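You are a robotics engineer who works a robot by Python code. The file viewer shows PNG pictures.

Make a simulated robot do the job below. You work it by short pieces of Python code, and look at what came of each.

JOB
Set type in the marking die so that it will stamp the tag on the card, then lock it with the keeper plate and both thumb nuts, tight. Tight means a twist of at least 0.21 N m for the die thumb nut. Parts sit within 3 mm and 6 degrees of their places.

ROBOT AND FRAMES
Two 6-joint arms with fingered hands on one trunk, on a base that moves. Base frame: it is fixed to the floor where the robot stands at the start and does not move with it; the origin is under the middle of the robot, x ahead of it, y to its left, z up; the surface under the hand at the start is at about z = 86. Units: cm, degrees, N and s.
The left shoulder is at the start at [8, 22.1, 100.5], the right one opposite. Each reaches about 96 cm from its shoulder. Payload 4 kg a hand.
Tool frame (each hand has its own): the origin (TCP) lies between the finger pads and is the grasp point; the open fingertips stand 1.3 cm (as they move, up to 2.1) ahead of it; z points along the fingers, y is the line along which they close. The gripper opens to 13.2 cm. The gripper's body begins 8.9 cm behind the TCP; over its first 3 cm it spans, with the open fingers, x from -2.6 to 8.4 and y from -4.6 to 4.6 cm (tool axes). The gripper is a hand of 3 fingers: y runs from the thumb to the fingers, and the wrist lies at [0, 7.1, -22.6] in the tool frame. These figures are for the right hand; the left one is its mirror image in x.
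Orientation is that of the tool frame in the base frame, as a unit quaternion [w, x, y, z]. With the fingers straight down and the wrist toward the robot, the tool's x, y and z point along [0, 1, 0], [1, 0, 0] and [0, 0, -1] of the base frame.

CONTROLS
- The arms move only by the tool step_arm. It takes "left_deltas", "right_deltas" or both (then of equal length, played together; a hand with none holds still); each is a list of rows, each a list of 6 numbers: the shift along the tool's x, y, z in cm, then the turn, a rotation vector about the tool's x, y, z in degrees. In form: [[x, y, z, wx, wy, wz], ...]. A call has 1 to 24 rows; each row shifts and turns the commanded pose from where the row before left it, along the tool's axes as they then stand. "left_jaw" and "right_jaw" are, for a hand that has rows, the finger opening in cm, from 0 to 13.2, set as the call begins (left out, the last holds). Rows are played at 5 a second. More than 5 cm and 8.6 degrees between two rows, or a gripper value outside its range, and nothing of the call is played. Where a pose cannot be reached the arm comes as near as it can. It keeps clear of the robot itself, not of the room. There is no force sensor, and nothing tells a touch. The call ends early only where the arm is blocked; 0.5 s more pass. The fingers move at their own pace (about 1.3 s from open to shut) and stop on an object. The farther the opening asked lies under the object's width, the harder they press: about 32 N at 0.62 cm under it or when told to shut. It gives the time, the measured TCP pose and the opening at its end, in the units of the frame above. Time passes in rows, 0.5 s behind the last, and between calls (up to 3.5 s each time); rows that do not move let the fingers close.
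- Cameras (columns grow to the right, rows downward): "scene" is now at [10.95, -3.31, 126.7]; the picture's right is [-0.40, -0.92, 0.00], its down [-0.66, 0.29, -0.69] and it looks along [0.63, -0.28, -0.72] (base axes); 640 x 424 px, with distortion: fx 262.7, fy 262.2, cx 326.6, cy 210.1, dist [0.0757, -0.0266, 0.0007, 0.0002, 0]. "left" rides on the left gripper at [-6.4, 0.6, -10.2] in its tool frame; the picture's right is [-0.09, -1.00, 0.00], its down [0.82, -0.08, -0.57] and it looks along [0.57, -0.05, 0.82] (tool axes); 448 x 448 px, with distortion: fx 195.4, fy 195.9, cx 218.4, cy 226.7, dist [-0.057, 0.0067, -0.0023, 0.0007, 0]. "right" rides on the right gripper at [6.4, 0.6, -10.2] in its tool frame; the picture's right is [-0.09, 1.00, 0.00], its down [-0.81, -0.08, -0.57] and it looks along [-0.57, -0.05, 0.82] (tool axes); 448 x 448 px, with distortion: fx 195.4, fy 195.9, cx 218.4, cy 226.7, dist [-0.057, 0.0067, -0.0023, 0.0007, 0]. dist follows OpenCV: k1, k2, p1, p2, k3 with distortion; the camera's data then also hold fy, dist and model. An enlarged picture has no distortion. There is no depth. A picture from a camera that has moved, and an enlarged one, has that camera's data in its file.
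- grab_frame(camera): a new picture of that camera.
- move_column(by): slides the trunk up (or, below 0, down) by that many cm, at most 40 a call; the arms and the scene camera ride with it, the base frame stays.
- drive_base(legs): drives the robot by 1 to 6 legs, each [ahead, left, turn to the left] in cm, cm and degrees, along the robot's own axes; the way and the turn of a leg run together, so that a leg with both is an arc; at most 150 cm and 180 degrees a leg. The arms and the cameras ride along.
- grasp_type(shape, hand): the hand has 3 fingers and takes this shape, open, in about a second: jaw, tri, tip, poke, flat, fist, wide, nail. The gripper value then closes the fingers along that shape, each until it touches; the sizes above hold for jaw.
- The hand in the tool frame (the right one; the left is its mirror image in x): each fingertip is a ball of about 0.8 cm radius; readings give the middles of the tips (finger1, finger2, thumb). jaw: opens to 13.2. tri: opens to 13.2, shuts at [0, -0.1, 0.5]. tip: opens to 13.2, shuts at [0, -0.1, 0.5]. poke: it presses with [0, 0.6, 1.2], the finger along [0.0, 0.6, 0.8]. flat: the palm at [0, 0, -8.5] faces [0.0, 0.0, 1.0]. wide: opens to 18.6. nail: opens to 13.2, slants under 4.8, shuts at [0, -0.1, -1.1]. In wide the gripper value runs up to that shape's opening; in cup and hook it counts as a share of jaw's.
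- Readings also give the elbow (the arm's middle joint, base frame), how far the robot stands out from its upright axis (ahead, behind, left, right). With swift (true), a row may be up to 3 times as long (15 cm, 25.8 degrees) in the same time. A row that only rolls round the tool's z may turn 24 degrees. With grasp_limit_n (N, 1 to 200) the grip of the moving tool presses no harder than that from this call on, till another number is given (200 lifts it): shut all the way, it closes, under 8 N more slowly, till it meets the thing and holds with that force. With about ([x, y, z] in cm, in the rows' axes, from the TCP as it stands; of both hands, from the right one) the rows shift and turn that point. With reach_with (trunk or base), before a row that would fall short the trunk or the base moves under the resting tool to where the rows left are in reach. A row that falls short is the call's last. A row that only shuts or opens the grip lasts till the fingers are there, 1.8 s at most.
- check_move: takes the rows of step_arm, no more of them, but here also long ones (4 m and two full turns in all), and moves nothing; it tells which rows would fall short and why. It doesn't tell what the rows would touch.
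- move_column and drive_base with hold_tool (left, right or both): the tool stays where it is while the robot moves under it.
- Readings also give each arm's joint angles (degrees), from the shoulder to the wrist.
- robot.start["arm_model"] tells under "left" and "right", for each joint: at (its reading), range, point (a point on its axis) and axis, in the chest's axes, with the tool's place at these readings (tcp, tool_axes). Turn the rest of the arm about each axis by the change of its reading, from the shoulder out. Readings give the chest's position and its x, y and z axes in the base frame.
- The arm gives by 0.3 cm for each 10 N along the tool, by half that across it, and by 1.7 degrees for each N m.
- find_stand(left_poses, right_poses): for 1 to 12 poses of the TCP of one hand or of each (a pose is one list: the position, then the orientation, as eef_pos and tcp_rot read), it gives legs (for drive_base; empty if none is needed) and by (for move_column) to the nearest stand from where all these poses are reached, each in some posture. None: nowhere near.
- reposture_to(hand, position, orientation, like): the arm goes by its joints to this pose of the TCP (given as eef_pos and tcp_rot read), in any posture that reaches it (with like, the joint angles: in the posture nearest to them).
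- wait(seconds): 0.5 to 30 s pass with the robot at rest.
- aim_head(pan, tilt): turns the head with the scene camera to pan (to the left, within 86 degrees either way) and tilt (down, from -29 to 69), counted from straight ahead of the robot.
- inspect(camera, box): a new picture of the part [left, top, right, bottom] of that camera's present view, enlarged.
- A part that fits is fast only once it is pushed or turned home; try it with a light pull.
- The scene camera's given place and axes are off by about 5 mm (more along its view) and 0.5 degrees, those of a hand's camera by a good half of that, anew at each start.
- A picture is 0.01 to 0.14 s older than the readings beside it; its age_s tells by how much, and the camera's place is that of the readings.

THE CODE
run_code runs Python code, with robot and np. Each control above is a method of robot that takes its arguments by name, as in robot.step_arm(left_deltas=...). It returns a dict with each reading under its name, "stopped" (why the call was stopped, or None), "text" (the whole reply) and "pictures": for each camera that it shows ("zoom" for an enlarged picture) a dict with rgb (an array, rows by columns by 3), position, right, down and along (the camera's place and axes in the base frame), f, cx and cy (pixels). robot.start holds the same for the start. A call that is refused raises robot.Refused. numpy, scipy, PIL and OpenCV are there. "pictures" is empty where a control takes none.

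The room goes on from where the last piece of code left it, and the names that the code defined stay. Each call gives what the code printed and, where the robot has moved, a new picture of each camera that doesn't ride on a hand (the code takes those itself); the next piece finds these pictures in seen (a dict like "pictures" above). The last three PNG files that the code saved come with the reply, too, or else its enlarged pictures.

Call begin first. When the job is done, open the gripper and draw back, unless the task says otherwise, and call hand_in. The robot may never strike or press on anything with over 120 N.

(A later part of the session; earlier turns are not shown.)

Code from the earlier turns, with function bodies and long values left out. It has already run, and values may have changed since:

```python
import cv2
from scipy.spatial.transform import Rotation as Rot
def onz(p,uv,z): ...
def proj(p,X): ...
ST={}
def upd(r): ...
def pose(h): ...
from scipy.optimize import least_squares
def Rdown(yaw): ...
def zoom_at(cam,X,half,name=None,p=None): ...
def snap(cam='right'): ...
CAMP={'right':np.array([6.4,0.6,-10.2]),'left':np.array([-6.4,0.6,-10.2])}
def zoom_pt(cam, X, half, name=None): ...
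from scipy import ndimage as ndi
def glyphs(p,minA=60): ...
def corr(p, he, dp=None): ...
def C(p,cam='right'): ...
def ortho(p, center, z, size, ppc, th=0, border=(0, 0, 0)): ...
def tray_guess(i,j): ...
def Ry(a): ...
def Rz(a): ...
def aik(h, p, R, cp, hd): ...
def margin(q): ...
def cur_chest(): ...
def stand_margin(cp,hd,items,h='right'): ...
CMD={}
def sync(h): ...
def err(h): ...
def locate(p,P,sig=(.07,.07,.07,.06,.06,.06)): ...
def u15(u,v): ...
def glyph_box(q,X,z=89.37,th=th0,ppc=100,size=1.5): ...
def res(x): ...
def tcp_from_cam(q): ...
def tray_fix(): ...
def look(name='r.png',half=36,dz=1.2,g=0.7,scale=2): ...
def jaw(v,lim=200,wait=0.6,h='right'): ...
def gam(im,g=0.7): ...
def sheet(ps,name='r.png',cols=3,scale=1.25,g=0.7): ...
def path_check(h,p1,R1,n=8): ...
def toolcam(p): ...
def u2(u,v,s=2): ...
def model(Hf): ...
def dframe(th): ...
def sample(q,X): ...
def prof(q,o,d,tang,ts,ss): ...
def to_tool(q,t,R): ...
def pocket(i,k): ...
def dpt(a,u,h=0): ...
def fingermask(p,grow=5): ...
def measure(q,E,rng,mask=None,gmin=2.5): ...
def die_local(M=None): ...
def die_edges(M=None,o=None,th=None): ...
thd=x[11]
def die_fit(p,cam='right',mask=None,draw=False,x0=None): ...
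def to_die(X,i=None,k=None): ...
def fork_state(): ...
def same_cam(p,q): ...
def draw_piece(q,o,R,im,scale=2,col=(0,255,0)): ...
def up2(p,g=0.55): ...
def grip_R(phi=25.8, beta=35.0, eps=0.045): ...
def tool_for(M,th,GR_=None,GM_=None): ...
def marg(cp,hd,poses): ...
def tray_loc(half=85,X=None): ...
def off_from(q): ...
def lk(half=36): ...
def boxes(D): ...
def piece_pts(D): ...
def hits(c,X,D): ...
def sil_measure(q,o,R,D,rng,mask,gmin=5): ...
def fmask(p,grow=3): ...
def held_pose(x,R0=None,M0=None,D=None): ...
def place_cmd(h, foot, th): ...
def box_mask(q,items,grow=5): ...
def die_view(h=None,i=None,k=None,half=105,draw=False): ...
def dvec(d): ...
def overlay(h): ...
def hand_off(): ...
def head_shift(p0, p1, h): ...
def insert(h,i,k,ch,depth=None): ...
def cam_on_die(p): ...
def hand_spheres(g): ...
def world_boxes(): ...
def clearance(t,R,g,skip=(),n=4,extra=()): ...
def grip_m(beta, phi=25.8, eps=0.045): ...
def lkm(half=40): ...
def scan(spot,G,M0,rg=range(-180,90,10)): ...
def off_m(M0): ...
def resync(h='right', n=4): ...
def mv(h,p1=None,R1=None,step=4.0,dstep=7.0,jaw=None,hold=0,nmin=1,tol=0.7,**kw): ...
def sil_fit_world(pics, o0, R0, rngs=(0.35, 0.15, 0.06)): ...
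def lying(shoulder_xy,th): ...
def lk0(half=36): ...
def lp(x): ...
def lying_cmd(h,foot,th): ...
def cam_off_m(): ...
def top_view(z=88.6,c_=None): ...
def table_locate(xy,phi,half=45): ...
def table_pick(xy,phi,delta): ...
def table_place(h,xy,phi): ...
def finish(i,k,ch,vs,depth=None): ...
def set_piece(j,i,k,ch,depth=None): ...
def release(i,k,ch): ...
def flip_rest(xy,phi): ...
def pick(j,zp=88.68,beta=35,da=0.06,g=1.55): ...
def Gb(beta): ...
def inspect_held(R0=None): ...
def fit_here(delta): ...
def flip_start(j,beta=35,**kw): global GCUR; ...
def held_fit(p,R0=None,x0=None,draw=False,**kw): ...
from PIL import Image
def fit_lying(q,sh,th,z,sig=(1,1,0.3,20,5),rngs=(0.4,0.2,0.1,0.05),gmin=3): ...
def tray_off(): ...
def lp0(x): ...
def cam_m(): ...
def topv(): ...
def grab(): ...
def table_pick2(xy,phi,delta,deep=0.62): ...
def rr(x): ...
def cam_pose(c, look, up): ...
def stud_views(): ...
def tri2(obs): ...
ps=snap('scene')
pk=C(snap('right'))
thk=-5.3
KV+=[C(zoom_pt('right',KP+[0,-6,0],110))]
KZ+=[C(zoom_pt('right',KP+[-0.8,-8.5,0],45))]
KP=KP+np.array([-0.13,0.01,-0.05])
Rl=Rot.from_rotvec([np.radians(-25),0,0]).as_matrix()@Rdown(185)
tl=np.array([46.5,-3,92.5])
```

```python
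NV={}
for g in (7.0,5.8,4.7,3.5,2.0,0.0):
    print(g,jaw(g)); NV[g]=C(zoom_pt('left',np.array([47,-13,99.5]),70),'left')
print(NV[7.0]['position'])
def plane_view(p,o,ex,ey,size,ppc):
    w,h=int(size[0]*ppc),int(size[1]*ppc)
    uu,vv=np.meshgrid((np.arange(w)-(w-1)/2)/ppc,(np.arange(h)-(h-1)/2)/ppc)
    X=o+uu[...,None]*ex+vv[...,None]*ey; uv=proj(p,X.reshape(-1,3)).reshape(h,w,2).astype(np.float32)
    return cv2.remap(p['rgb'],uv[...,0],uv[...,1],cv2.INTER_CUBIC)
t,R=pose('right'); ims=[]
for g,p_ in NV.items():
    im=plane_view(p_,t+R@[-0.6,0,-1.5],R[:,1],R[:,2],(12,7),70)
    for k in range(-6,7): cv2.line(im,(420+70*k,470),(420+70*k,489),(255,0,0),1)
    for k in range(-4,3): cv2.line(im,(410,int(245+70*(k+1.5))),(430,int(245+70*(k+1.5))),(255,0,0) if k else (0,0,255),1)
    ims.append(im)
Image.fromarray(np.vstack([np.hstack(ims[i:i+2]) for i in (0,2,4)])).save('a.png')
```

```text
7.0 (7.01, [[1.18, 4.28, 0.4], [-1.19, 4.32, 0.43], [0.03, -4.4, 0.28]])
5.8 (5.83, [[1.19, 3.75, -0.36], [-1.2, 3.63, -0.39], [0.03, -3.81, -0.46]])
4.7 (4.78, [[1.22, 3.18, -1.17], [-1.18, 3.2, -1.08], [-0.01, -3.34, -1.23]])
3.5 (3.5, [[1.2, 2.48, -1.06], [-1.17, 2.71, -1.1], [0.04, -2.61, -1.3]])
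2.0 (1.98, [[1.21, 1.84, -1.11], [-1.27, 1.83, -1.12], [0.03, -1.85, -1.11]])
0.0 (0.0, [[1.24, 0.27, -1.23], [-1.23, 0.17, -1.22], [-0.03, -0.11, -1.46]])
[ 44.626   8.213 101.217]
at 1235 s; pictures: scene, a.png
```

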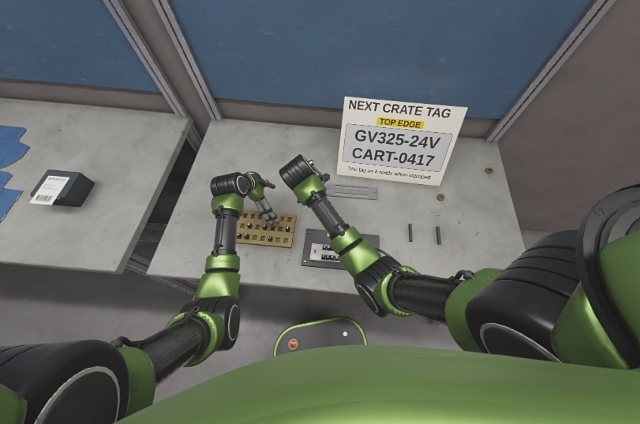

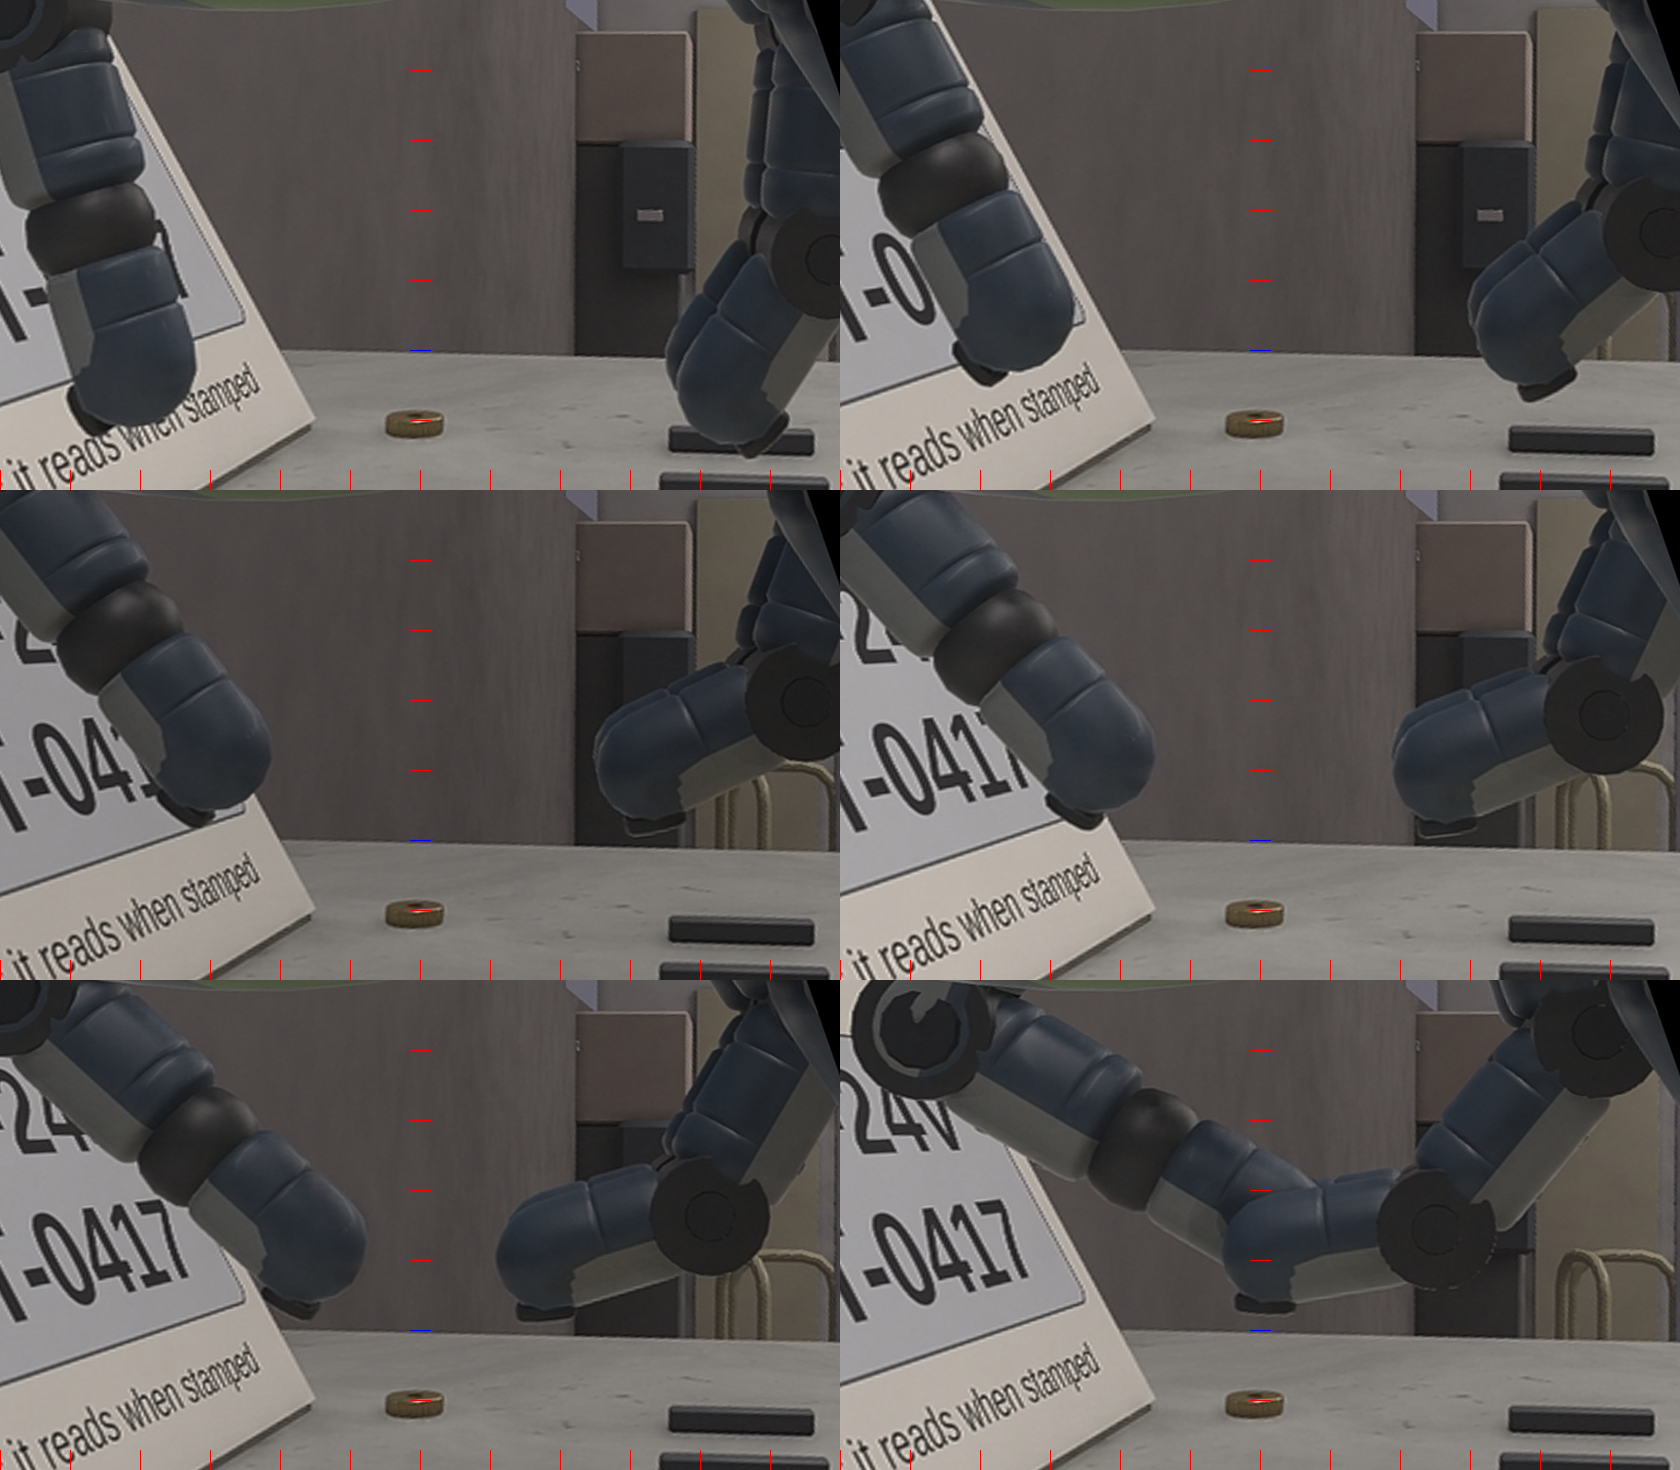

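```python
print(jaw(5.25))
RK=Rdown(180+thk); aK,uK=dframe(thk)
print(path_check('right',KP+[0,0,4],RK,2).round(0))
mv('right',KP+[0,0,8],RK); mv('right',KP+[0,0,2.5],RK,step=2,hold=2)
for tl,yaw,tilt in (([54,-13,91],180,-10),([54,-13,91],170,-20),([54,-13,91],160,-20),([54,-13,91],165,-30)):
    Rl=Rot.from_rotvec([np.radians(tilt),0,0]).as_matrix()@Rdown(yaw); print(tl,yaw,tilt,np.array(tl)+Rl@CAMP['left'],path_check('left',tl,Rl,2)[-1].round(0))
pr=C(zoom_pt('right',KP,110))
Image.fromarray(ortho(pr,KP,86.5,(24,9),70,thk)).save('a.png')
```

```text
(5.28, [[1.24, 3.45, -0.72], [-1.21, 3.43, -0.82], [-0.02, -3.51, -0.86]])
[[ -26.   14.    0.   88.  -24.  -69. -142.]
 [ -14.   13.    0.   83.  -19.  -60. -149.]
 [  -2.   16.    0.   73.  -15.  -51. -157.]]
[54, -13, 91] 180 -10 [53.4   -4.926 99.934] [ -23.   27.    0.   57.   -1.  -42. -163.]
[54, -13, 91] 170 -20 [54.52  -3.491 98.394] [-18.  26.   0.  56.  26. -39. 171.]
[54, -13, 91] 160 -20 [55.625 -3.667 98.458] [-16.  26.   0.  54.  37. -41. 154.]
[54, -13, 91] 165 -30 [55.077 -2.412 96.665] [-13.  27.   0.  50.  49. -40. 151.]
at 1242 s; pictures: scene, a.png
```

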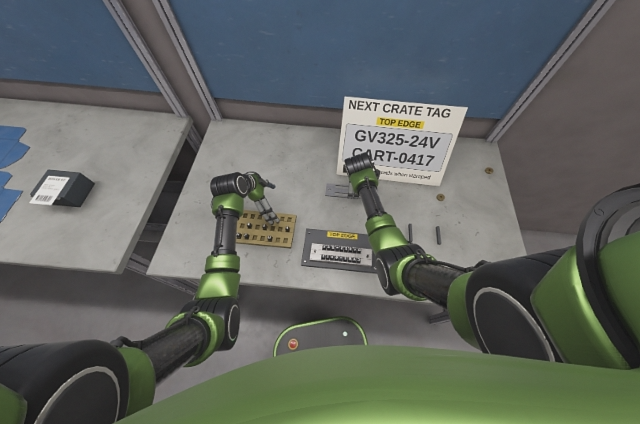

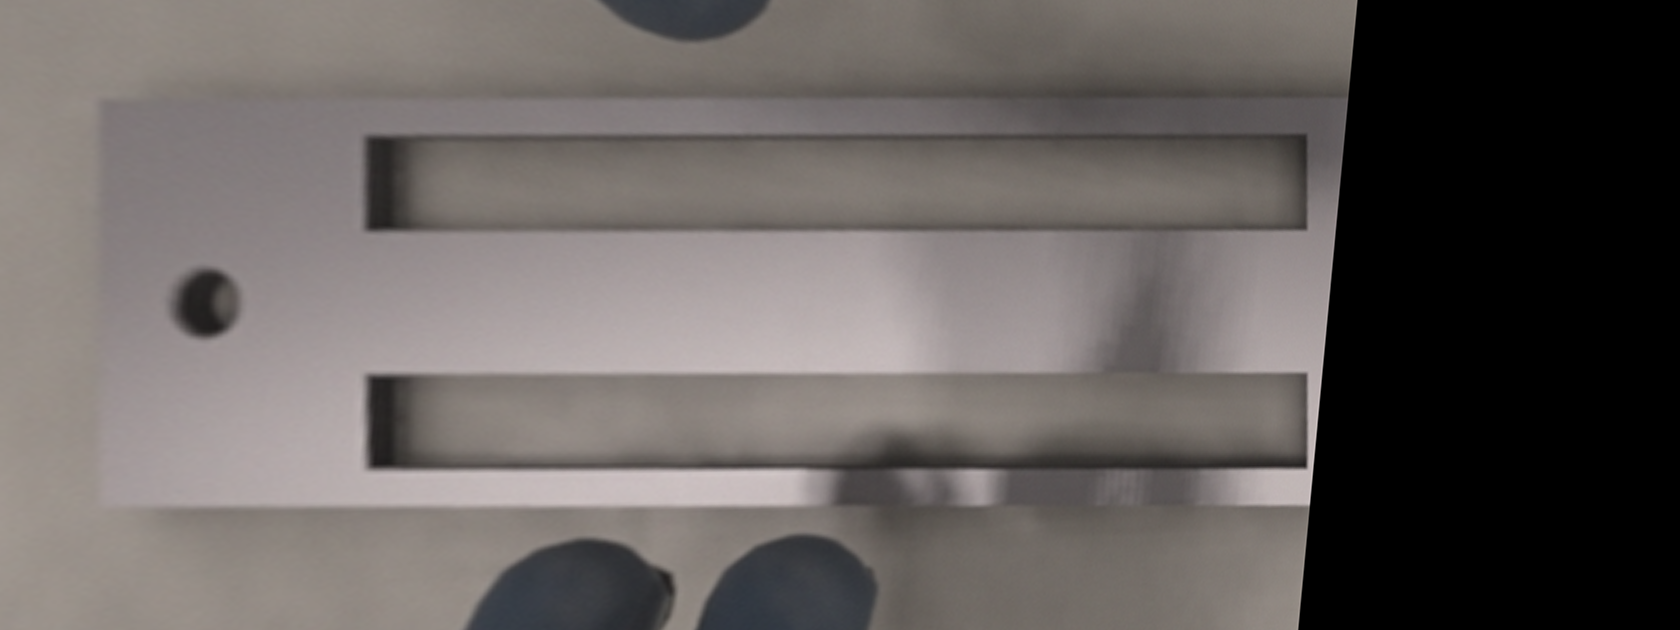

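```python
tl=np.array([54,-13,91.5]); Rl=Rot.from_rotvec([np.radians(-10),0,0]).as_matrix()@Rdown(182)
mv('left',[49,-4,95],Rl); mv('left',tl,Rl,step=2.5,hold=2)
def plate_edges():
    E=[]
    for a_ in (-2.9,2.9):
        for u_ in np.linspace(-10,10,41): E.append(([a_,u_,0],[0,1,0],[np.sign(a_),0,0]))
    for s_ in (1,-1):
        for a_,n_ in ((1.025,1),(2.375,-1)):
            for u_ in np.linspace(-6.3,6.3,26): E.append(([a_*s_,u_,0],[0,1,0],[n_*s_,0,0]))
        for e_ in (1,-1):
            for a_ in np.linspace(1.25,2.15,6): E.append(([a_*s_,6.71*e_,0],[1,0,0],[0,-e_,0]))
        for a_ in np.linspace(-2.6,2.6,12): E.append(([a_,10.5*s_,0],[1,0,0],[0,s_,0]))
    return [np.array([e[i] for e in E],float) for i in range(3)]
PE=plate_edges()
def edge_abs(q,P,T,B,rng,mask,gmin=1.2):
    g=ndi.gaussian_filter(q['rgb'].astype(np.float32),(0.7,0.7,0)); H_,W_=g.shape[:2]
    dep=(P-q['position'])@q['along']; uv=proj(q,P); t=proj(q,P+0.01*T)-uv; t/=np.linalg.norm(t,axis=1,keepdims=True); n=np.c_[-t[:,1],t[:,0]]
    sc=((proj(q,P+0.01*B)-uv)*n).sum(1)/0.01; n*=np.sign(sc)[:,None]; out=[]
    for i in range(len(P)):
        if dep[i]<2 or uv[i].min()<8 or uv[i,0]>W_-9 or uv[i,1]>H_-9 or mask[int(uv[i,1]),int(uv[i,0])]: continue
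        rp=max(2.0,rng*abs(sc[i])); ss=np.arange(-rp-4,rp+4.01,0.25)
        XY=uv[i]+ss[:,None,None]*n[i]+np.arange(-2,2.1)[None,:,None]*t[i]
        pf=np.array([ndi.map_coordinates(g[...,c],[XY[...,1].ravel(),XY[...,0].ravel()],order=1,mode='nearest').reshape(len(ss),-1).mean(1) for c in range(3)])
        sg=np.sqrt((np.gradient(ndi.gaussian_filter1d(pf,2,axis=1),0.25,axis=1)**2).mean(0)); ok=np.abs(ss)<=rp
        pk=[j for j in range(1,len(ss)-1) if ok[j] and sg[j]>=sg[j-1] and sg[j]>sg[j+1] and sg[j]>max(gmin,0.4*sg[ok].max())]
        if pk: out.append((i,uv[i]+ss[pk[0]]*n[i],n[i]))   # first edge met coming from the plate's top face
    return np.array([o[0] for o in out],int),np.array([o[1] for o in out]),np.array([o[2] for o in out])
RPT=np.array([[0,-1,0],[-1,0,0],[0,0,-1.]]).T   # plate axes (a,u,up) in the tool frame
def plate_fit(qs,o0,R0,sig=(.3,.3,.3,1,1,2),rngs=(0.3,0.15,0.08,0.05)):
    x=np.zeros(6); ps_=lambda x:(o0+R0@x[:3],R0@Rot.from_rotvec(np.radians(x[3:])).as_matrix()); masks=[fmask(q,6) for q in qs]
    for rng in rngs:
        o,R=ps_(x); Ms=[edge_abs(q,PE[0]@R.T+o,PE[1]@R.T,PE[2]@R.T,rng,m_) for q,m_ in zip(qs,masks)]
        def rr(x):
            o,R=ps_(x); return np.concatenate([((proj(q,PE[0][I]@R.T+o)-U)*N).sum(1)*np.abs((PE[0][I]@R.T+o-q['position'])@q['along'])/q['f']/0.02 for q,(I,U,N) in zip(qs,Ms) if len(I)])
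        def f(x): r_=rr(x); return np.r_[np.sign(r_)*np.sqrt(np.log1p(r_**2))*0.5,x/np.array(sig)]
        x=least_squares(f,x).x
    o,R=ps_(x); rs=rr(x); vz=[]; k=0
    for q,(I,U,N) in zip(qs,Ms):
        im=up2(q)
        for uv,r_ in zip(U,rs[k:k+len(I)]): cv2.circle(im,tuple(int(round(2*w+.5)) for w in uv),2,(0,200,0) if abs(r_)<1.5 else (255,0,0),-1)
        k+=len(I); vz.append(im)
    return dict(x=x,o=o,R=R,n=(int((abs(rs)<1.5).sum()),len(rs)),viz=vz)
def plate_pics():
    t,R=CMD['right']; return [toolcam(zoom_pt('right',t+R@[x_,0,1.0],hf)) for x_,hf in ((4.5,120),(-4,90))]
qs=plate_pics(); F=plate_fit(qs,np.array([0,0,2.5]),RPT); print(F['x'],F['o'],F['n']); print(pose('right')[0],err('right'))
sheet(F['viz'],'a.png',cols=2,scale=1,g=0.9)
```

```text
[-0.033  0.215 -0.061  0.306 -0.234  0.007] [-0.215  0.033  2.561] (311, 313)
[ 56.07 -31.1   89.18] [ 0.1   -0.21   0.18  -0.393  0.262  0.032]
at 1246 s; pictures: scene, a.png
```

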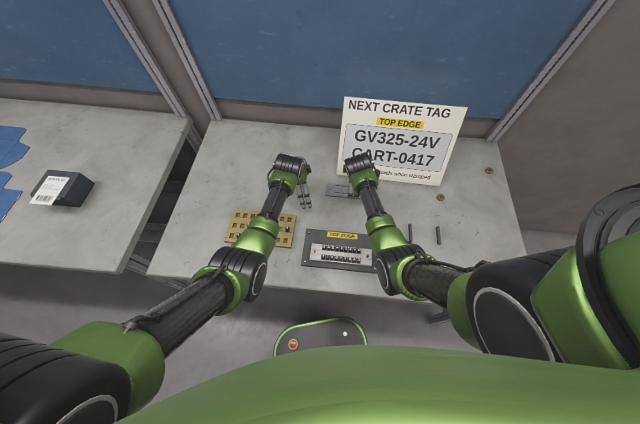

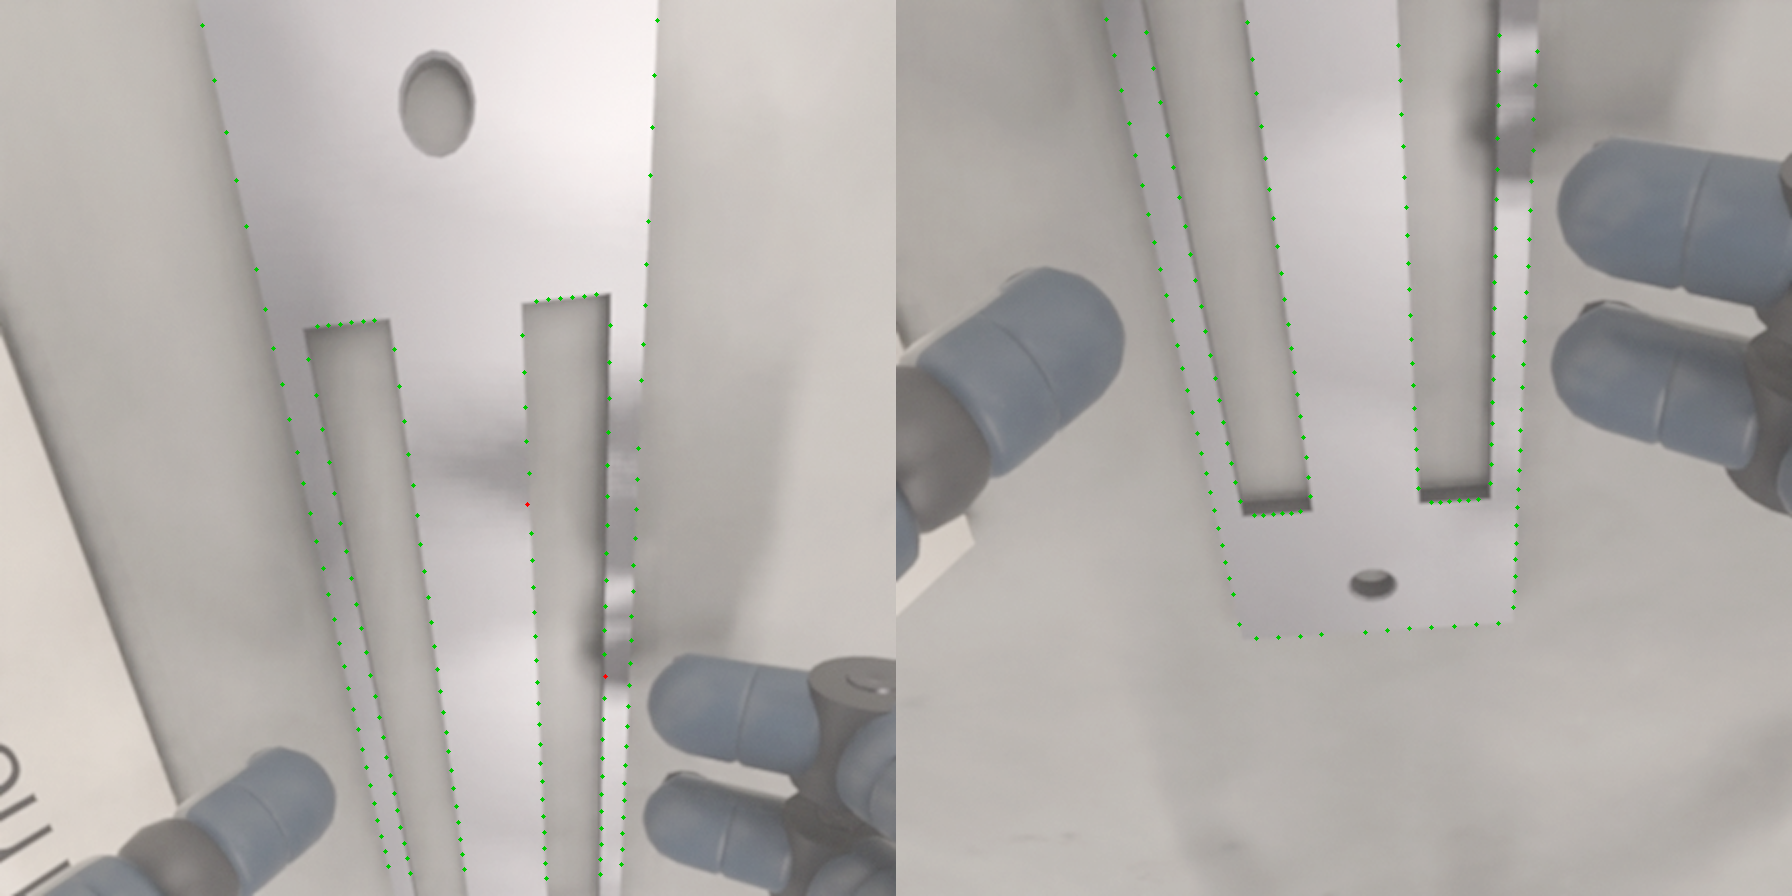

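```python
def tmove(d,rot=None,**kw):
    t,R=CMD['right']; return mv('right',t+R@np.array(d,float),R if rot is None else R@Rot.from_rotvec(np.radians(rot)).as_matrix(),**kw)
def side(X,half=37,size=(10,4),ppc=90):
    p_=C(zoom_pt('left',X,half),'left'); t,R=pose('right'); return plane_view(p_,t+R@[0,0,-0.7],R[:,1],R[:,2],size,ppc)
tmove(F['o']-[0,0,0.2],step=0.6,hold=3)
F=plate_fit(plate_pics(),np.array([0,0,0.2]),RPT); print(F['x'],F['o'],F['n'],err('right'))
s1=side(KP)
tmove(F['o']-[0,0,-0.15],step=0.12,hold=3)
F=plate_fit(plate_pics(),np.array([0,0,-0.15]),RPT); print(F['x'],F['o'],F['n'],err('right'),ST['right_fingertips'])
s2=side(KP)
Image.fromarray(np.hstack([np.vstack([s1,s2,np.zeros((176,900,3),np.uint8)]),F['viz'][1]])).save('a.png')
```

```text
[ 0.084 -0.15   0.042  0.358 -0.255  0.009] [ 0.15  -0.084  0.158] (271, 277) [-0.027 -0.087  0.001 -0.393  0.262  0.032]
[ 0.029 -0.008  0.003  0.341 -0.312 -0.015] [ 0.008 -0.029 -0.153] (260, 269) [ 0.043 -0.079  0.059 -0.393  0.262  0.032] [[1.24, 3.45, -0.72], [-1.21, 3.43, -0.82], [-0.02, -3.51, -0.86]]
at 1249 s; pictures: scene, a.png
```

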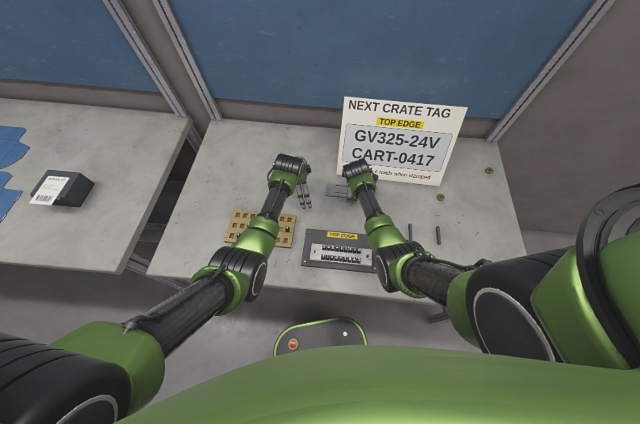

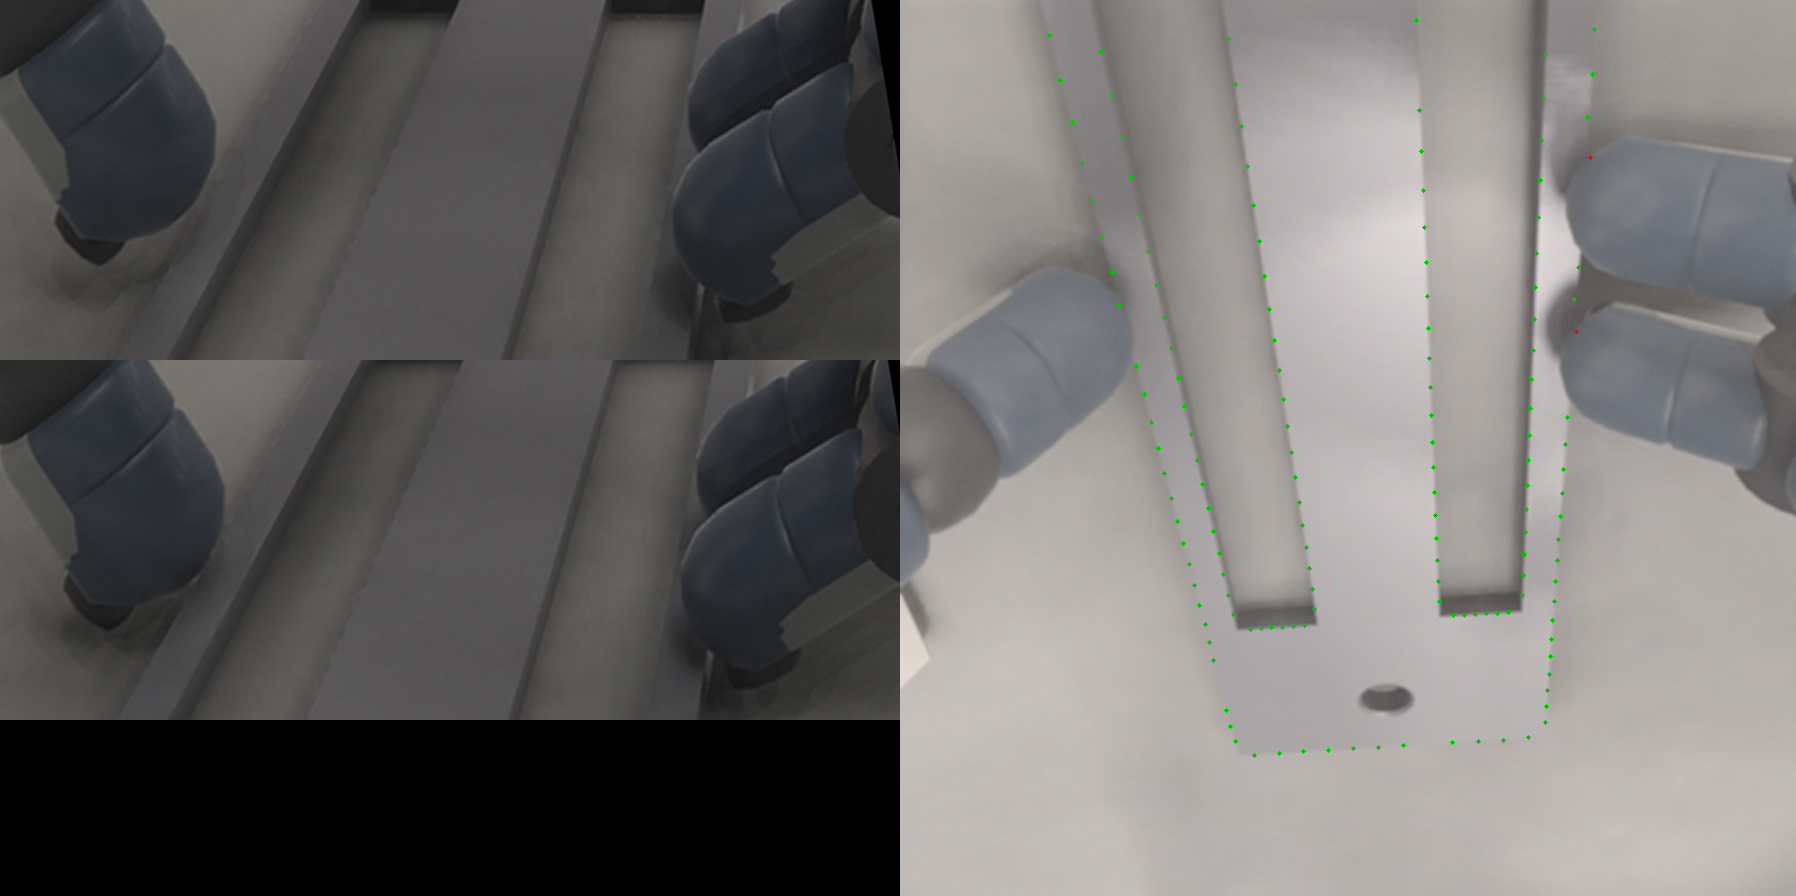

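```python
tmove([0,0.15,0.33],jaw=4.93,step=0.1,hold=3,grasp_limit_n=200)
F=plate_fit(plate_pics(),np.array([0,-0.15,-0.48]),RPT); print(F['x'],F['o'],F['n'],err('right'),ST['right_fingertips'])
s1=side(KP)
tmove([0,0,F['o'][2]+0.62],step=0.1,hold=3)
F=plate_fit(plate_pics(),np.array([0,-0.15,-0.55]),RPT); print(F['x'],F['o'],F['n'],err('right'),ST['right_fingertips'])
s2=side(KP)
Image.fromarray(np.hstack([np.vstack([s1,s2,np.zeros((176,900,3),np.uint8)]),F['viz'][1]])).save('a.png')
```

```text
[ 0.078 -0.    -0.091  0.352 -0.147 -0.013] [ 0.    -0.228 -0.389] (252, 258) [-0.167 -0.123  0.199 -0.401  0.1    0.194] [[1.27, 3.11, -1.06], [-1.18, 3.01, -0.96], [-0.01, -3.1, -1.2]]
[ 0.125  0.005 -0.101  0.332 -0.079 -0.035] [-0.005 -0.275 -0.449] (255, 260) [-0.027 -0.103  0.319 -0.324  0.015  0.032] [[1.27, 3.11, -1.06], [-1.2, 3.18, -1.02], [-0.02, -3.1, -1.37]]
at 1253 s; pictures: scene, a.png
```

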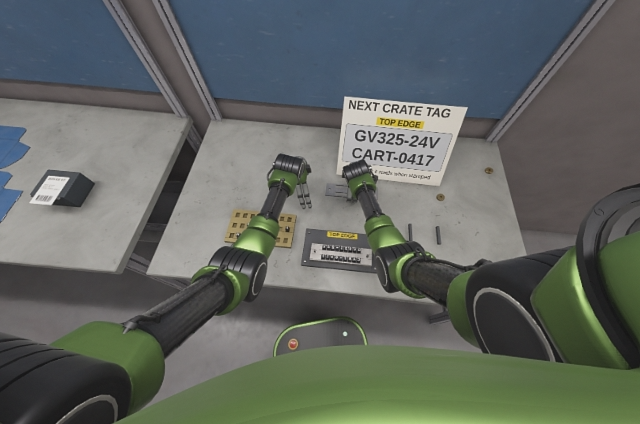

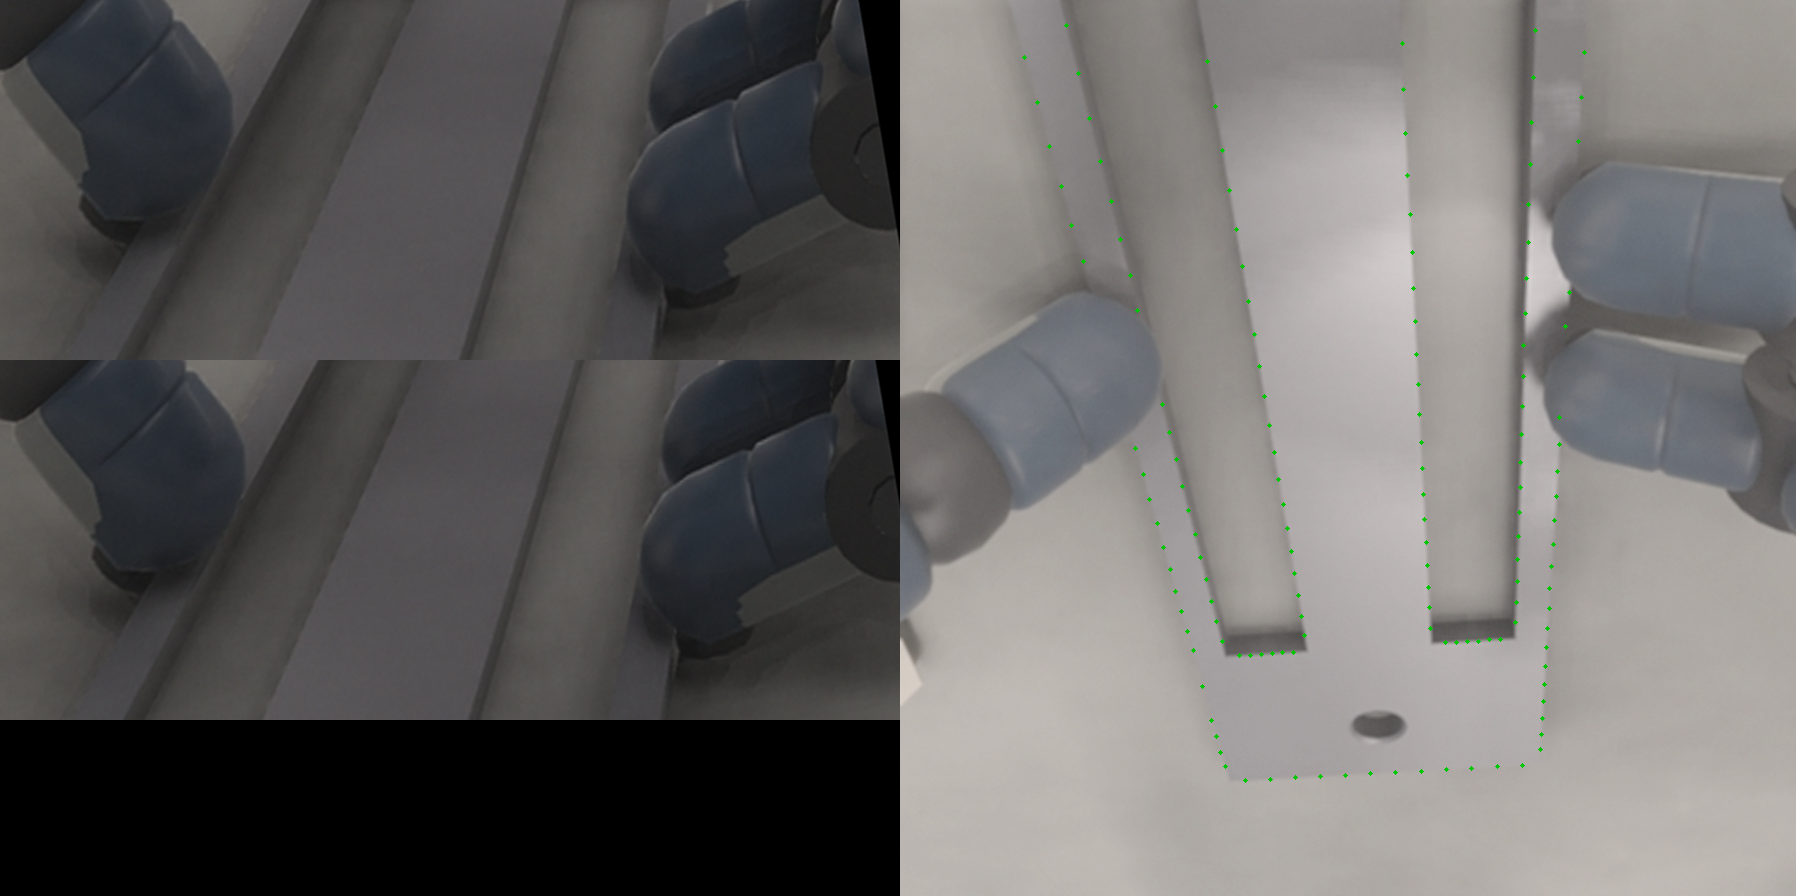

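```python
print(jaw(0,lim=12,wait=0.7))
F=plate_fit(plate_pics(),np.array([0,-0.2,-0.5]),RPT); print(F['x'],F['o'],F['n'],err('right'))
s1=side(KP)
tmove([0,0,-1.1],step=0.2,hold=3)
F=plate_fit(plate_pics(),F['o'],RPT,sig=(.3,.3,.5,3,3,2),rngs=(0.4,0.25,0.15,0.08,0.05)); print(F['x'],F['o'],F['n'],err('right'),ST['right_fingertips'])
s2=side(KP+[0,0,0.8])
Image.fromarray(np.hstack([np.vstack([s1,s2,np.zeros((176,900,3),np.uint8)]),F['viz'][1]])).save('a.png')
```

```text
(4.51, [[1.27, 3.11, -1.06], [-1.2, 3.18, -1.02], [0.04, -3.07, -1.2]])
[ 0.043  0.004 -0.071  0.345 -0.053 -0.032] [-0.004 -0.243 -0.429] (249, 255) [ 0.003 -0.103  0.339 -0.401  0.1    0.194]
[ 0.034  0.002 -0.039  0.36  -0.043 -0.021] [-0.006 -0.276 -0.39 ] (252, 259) [-0.037 -0.063  0.129 -0.309  0.339  0.11 ] [[1.22, 3.18, -1.02], [-1.2, 3.11, -0.99], [0.04, -3.07, -1.2]]
at 1256 s; pictures: scene, a.png
```

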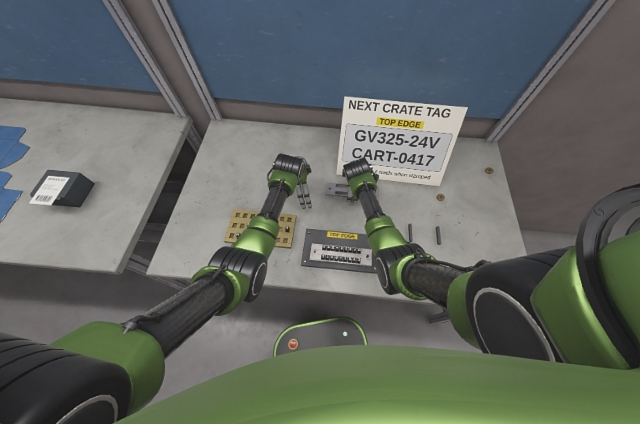

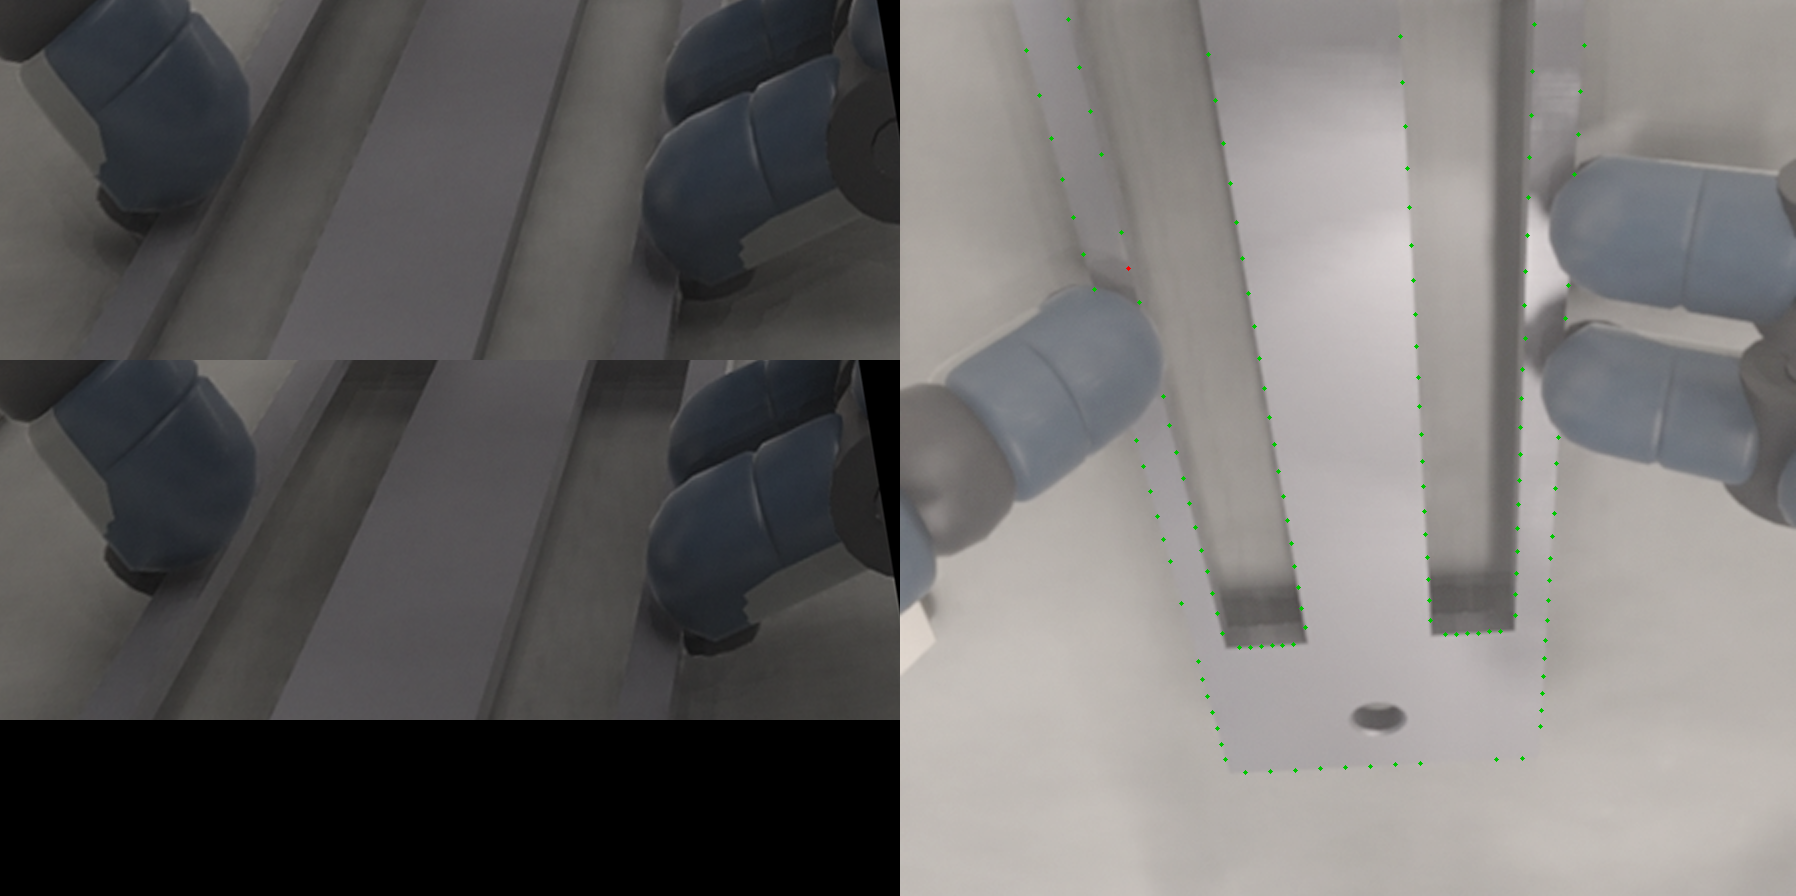

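```python
HP=dict(o=F['o'].copy(),R=F['R'].copy())
def plate_cmd(a,u,hb,dth=0):
    # tool pose that puts the plate's underside hb above the die's top face
    R=Rz(np.radians(thd+dth))@HP['R'].T; R=Rot.from_matrix(R).as_matrix(); return dpt(a,u,hb+0.4)-R@HP['o'],R
t,R=CMD['right']
mv('right',np.array([46,-28,t[2]+0.8]),step=1.2)
mv('right',*plate_cmd(13,0,0.5),step=1.0); mv('right',*plate_cmd(8,0,2.4),step=1.0,hold=3)
F=plate_fit(plate_pics(),HP['o'],HP['R'],rngs=(0.15,0.08,0.05)); print(F['x'],F['o'],F['n'],err('right'),ST['right_fingertips'])
mv('left',[48,-6,97],Rdown(190)); print(path_check('left',[33,-8,95],Rdown(200),3).round(0))
p=zoom_pt('right',dpt(0,-3),120); q=cam_on_die(p); print(q['n'],q['x']); t,R=tcp_from_cam(q)
print(to_die(t+R@F['o']),np.degrees(Rot.from_matrix(Rz(np.radians(thd)).T@R@F['R']).as_rotvec()))
sheet([F['viz'][0],up2(p)],'a.png',cols=2,scale=1,g=0.9)
```

```text
[ 0.047  0.001 -0.023 -1.503  0.689  0.036] [-0.008 -0.324 -0.367] (261, 265) [-0.152 -0.03   0.301 -0.5    0.695  0.39 ] [[1.22, 3.01, -1.1], [-1.25, 2.98, -1.05], [0.0, -3.31, -1.17]]
[[ -22.   15.    0.   84.  -16.  -63. -155.]
 [ -25.    8.    0.   93.  -20.  -66. -149.]
 [ -28.    1.    0.  100.  -23.  -68. -143.]
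 [ -32.   -5.    0.  106.  -27.  -71. -135.]]
(102, 107) [-0.092  0.018  0.019 -0.023  0.016 -0.047]
[ 7.881 -0.056  3.036] [-2.041  1.026  0.445]
at 1263 s; pictures: scene, a.png
```

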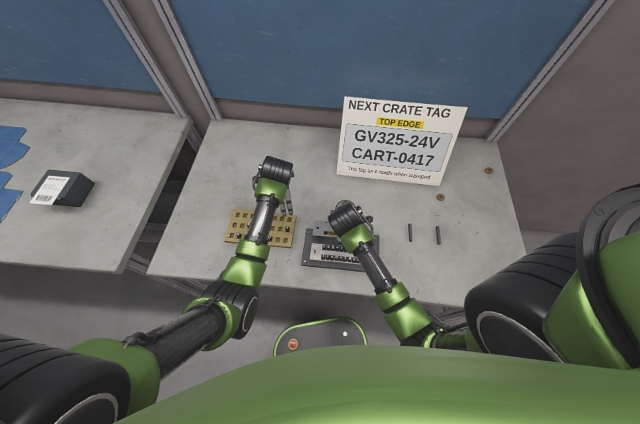

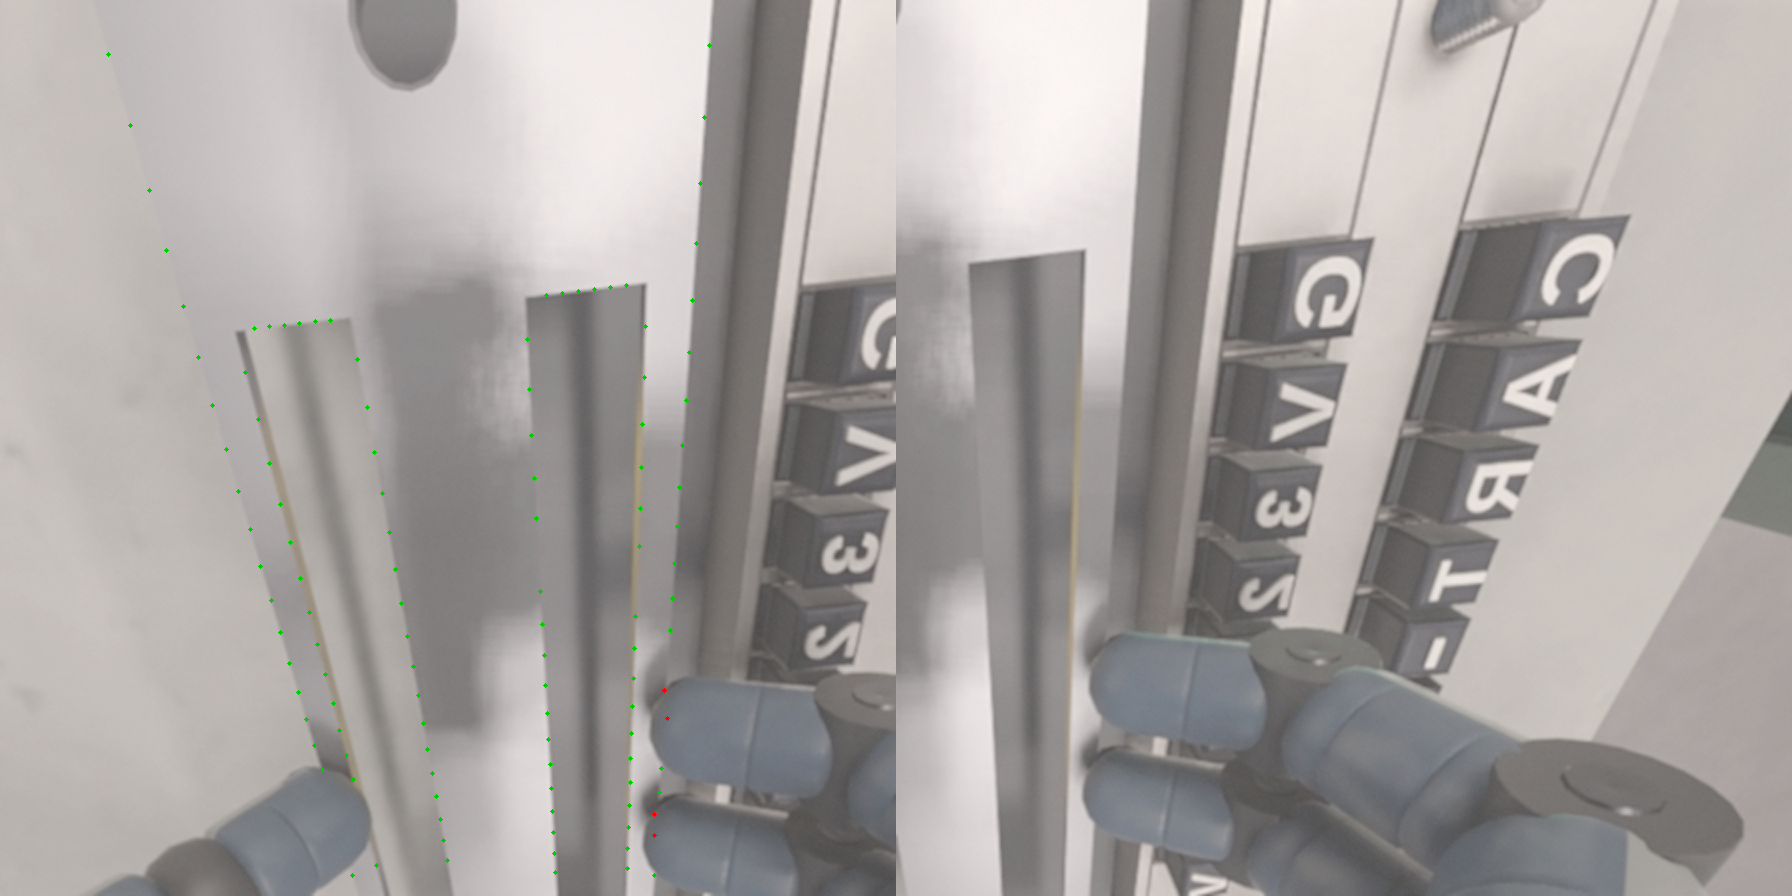

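```python
t,R=tcp_from_cam(q); CMD['right']=(t,Rot.from_matrix(R).as_matrix())
HP=dict(o=F['o'].copy(),R=F['R'].copy())
mv('right',*plate_cmd(5,0,2.4),step=0.7,hold=2)
F=plate_fit(plate_pics(),HP['o'],HP['R'],rngs=(0.15,0.08,0.05)); print(F['x'],F['o'],F['n'],err('right'),ST['right_fingertips'])
HP=dict(o=F['o'].copy(),R=F['R'].copy())
mv('right',*plate_cmd(0,0,2.1),step=0.7,hold=2)
F=plate_fit(plate_pics(),HP['o'],HP['R'],rngs=(0.12,0.08,0.05)); print(F['x'],F['o'],F['n'],err('right'),ST['right_fingertips'])
mv('left',[33,-9,96],Rdown(198),hold=2)
pr=C(zoom_pt('right',dpt(0,-6.5,2.2),105)); pl=C(zoom_pt('left',dpt(0,7.5,2.0),50),'left'); print(to_die(pl['position']),to_die(pr['position']))
sheet([up2(pr),up2(pl)],'a.png',cols=2,scale=1,g=0.9)
```

```text
[-0.003 -0.    -0.007  0.302 -0.015  0.002] [-0.007 -0.321 -0.36 ] (252, 256) [ 0.166 -0.075  0.092  0.027  0.052  0.029] [[1.22, 3.01, -1.1], [-1.25, 2.98, -1.05], [0.0, -3.31, -1.17]]
[ 0.     0.005  0.    -0.012  0.037 -0.011] [-0.012 -0.321 -0.36 ] (239, 245) [0.17  0.058 0.065 0.326 0.008 0.03 ] [[1.22, 3.01, -1.1], [-1.25, 2.98, -1.05], [0.0, -3.31, -1.17]]
[-0.098 22.536 16.745] [-0.541 -6.733 12.016]
at 1268 s; pictures: scene, a.png
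```

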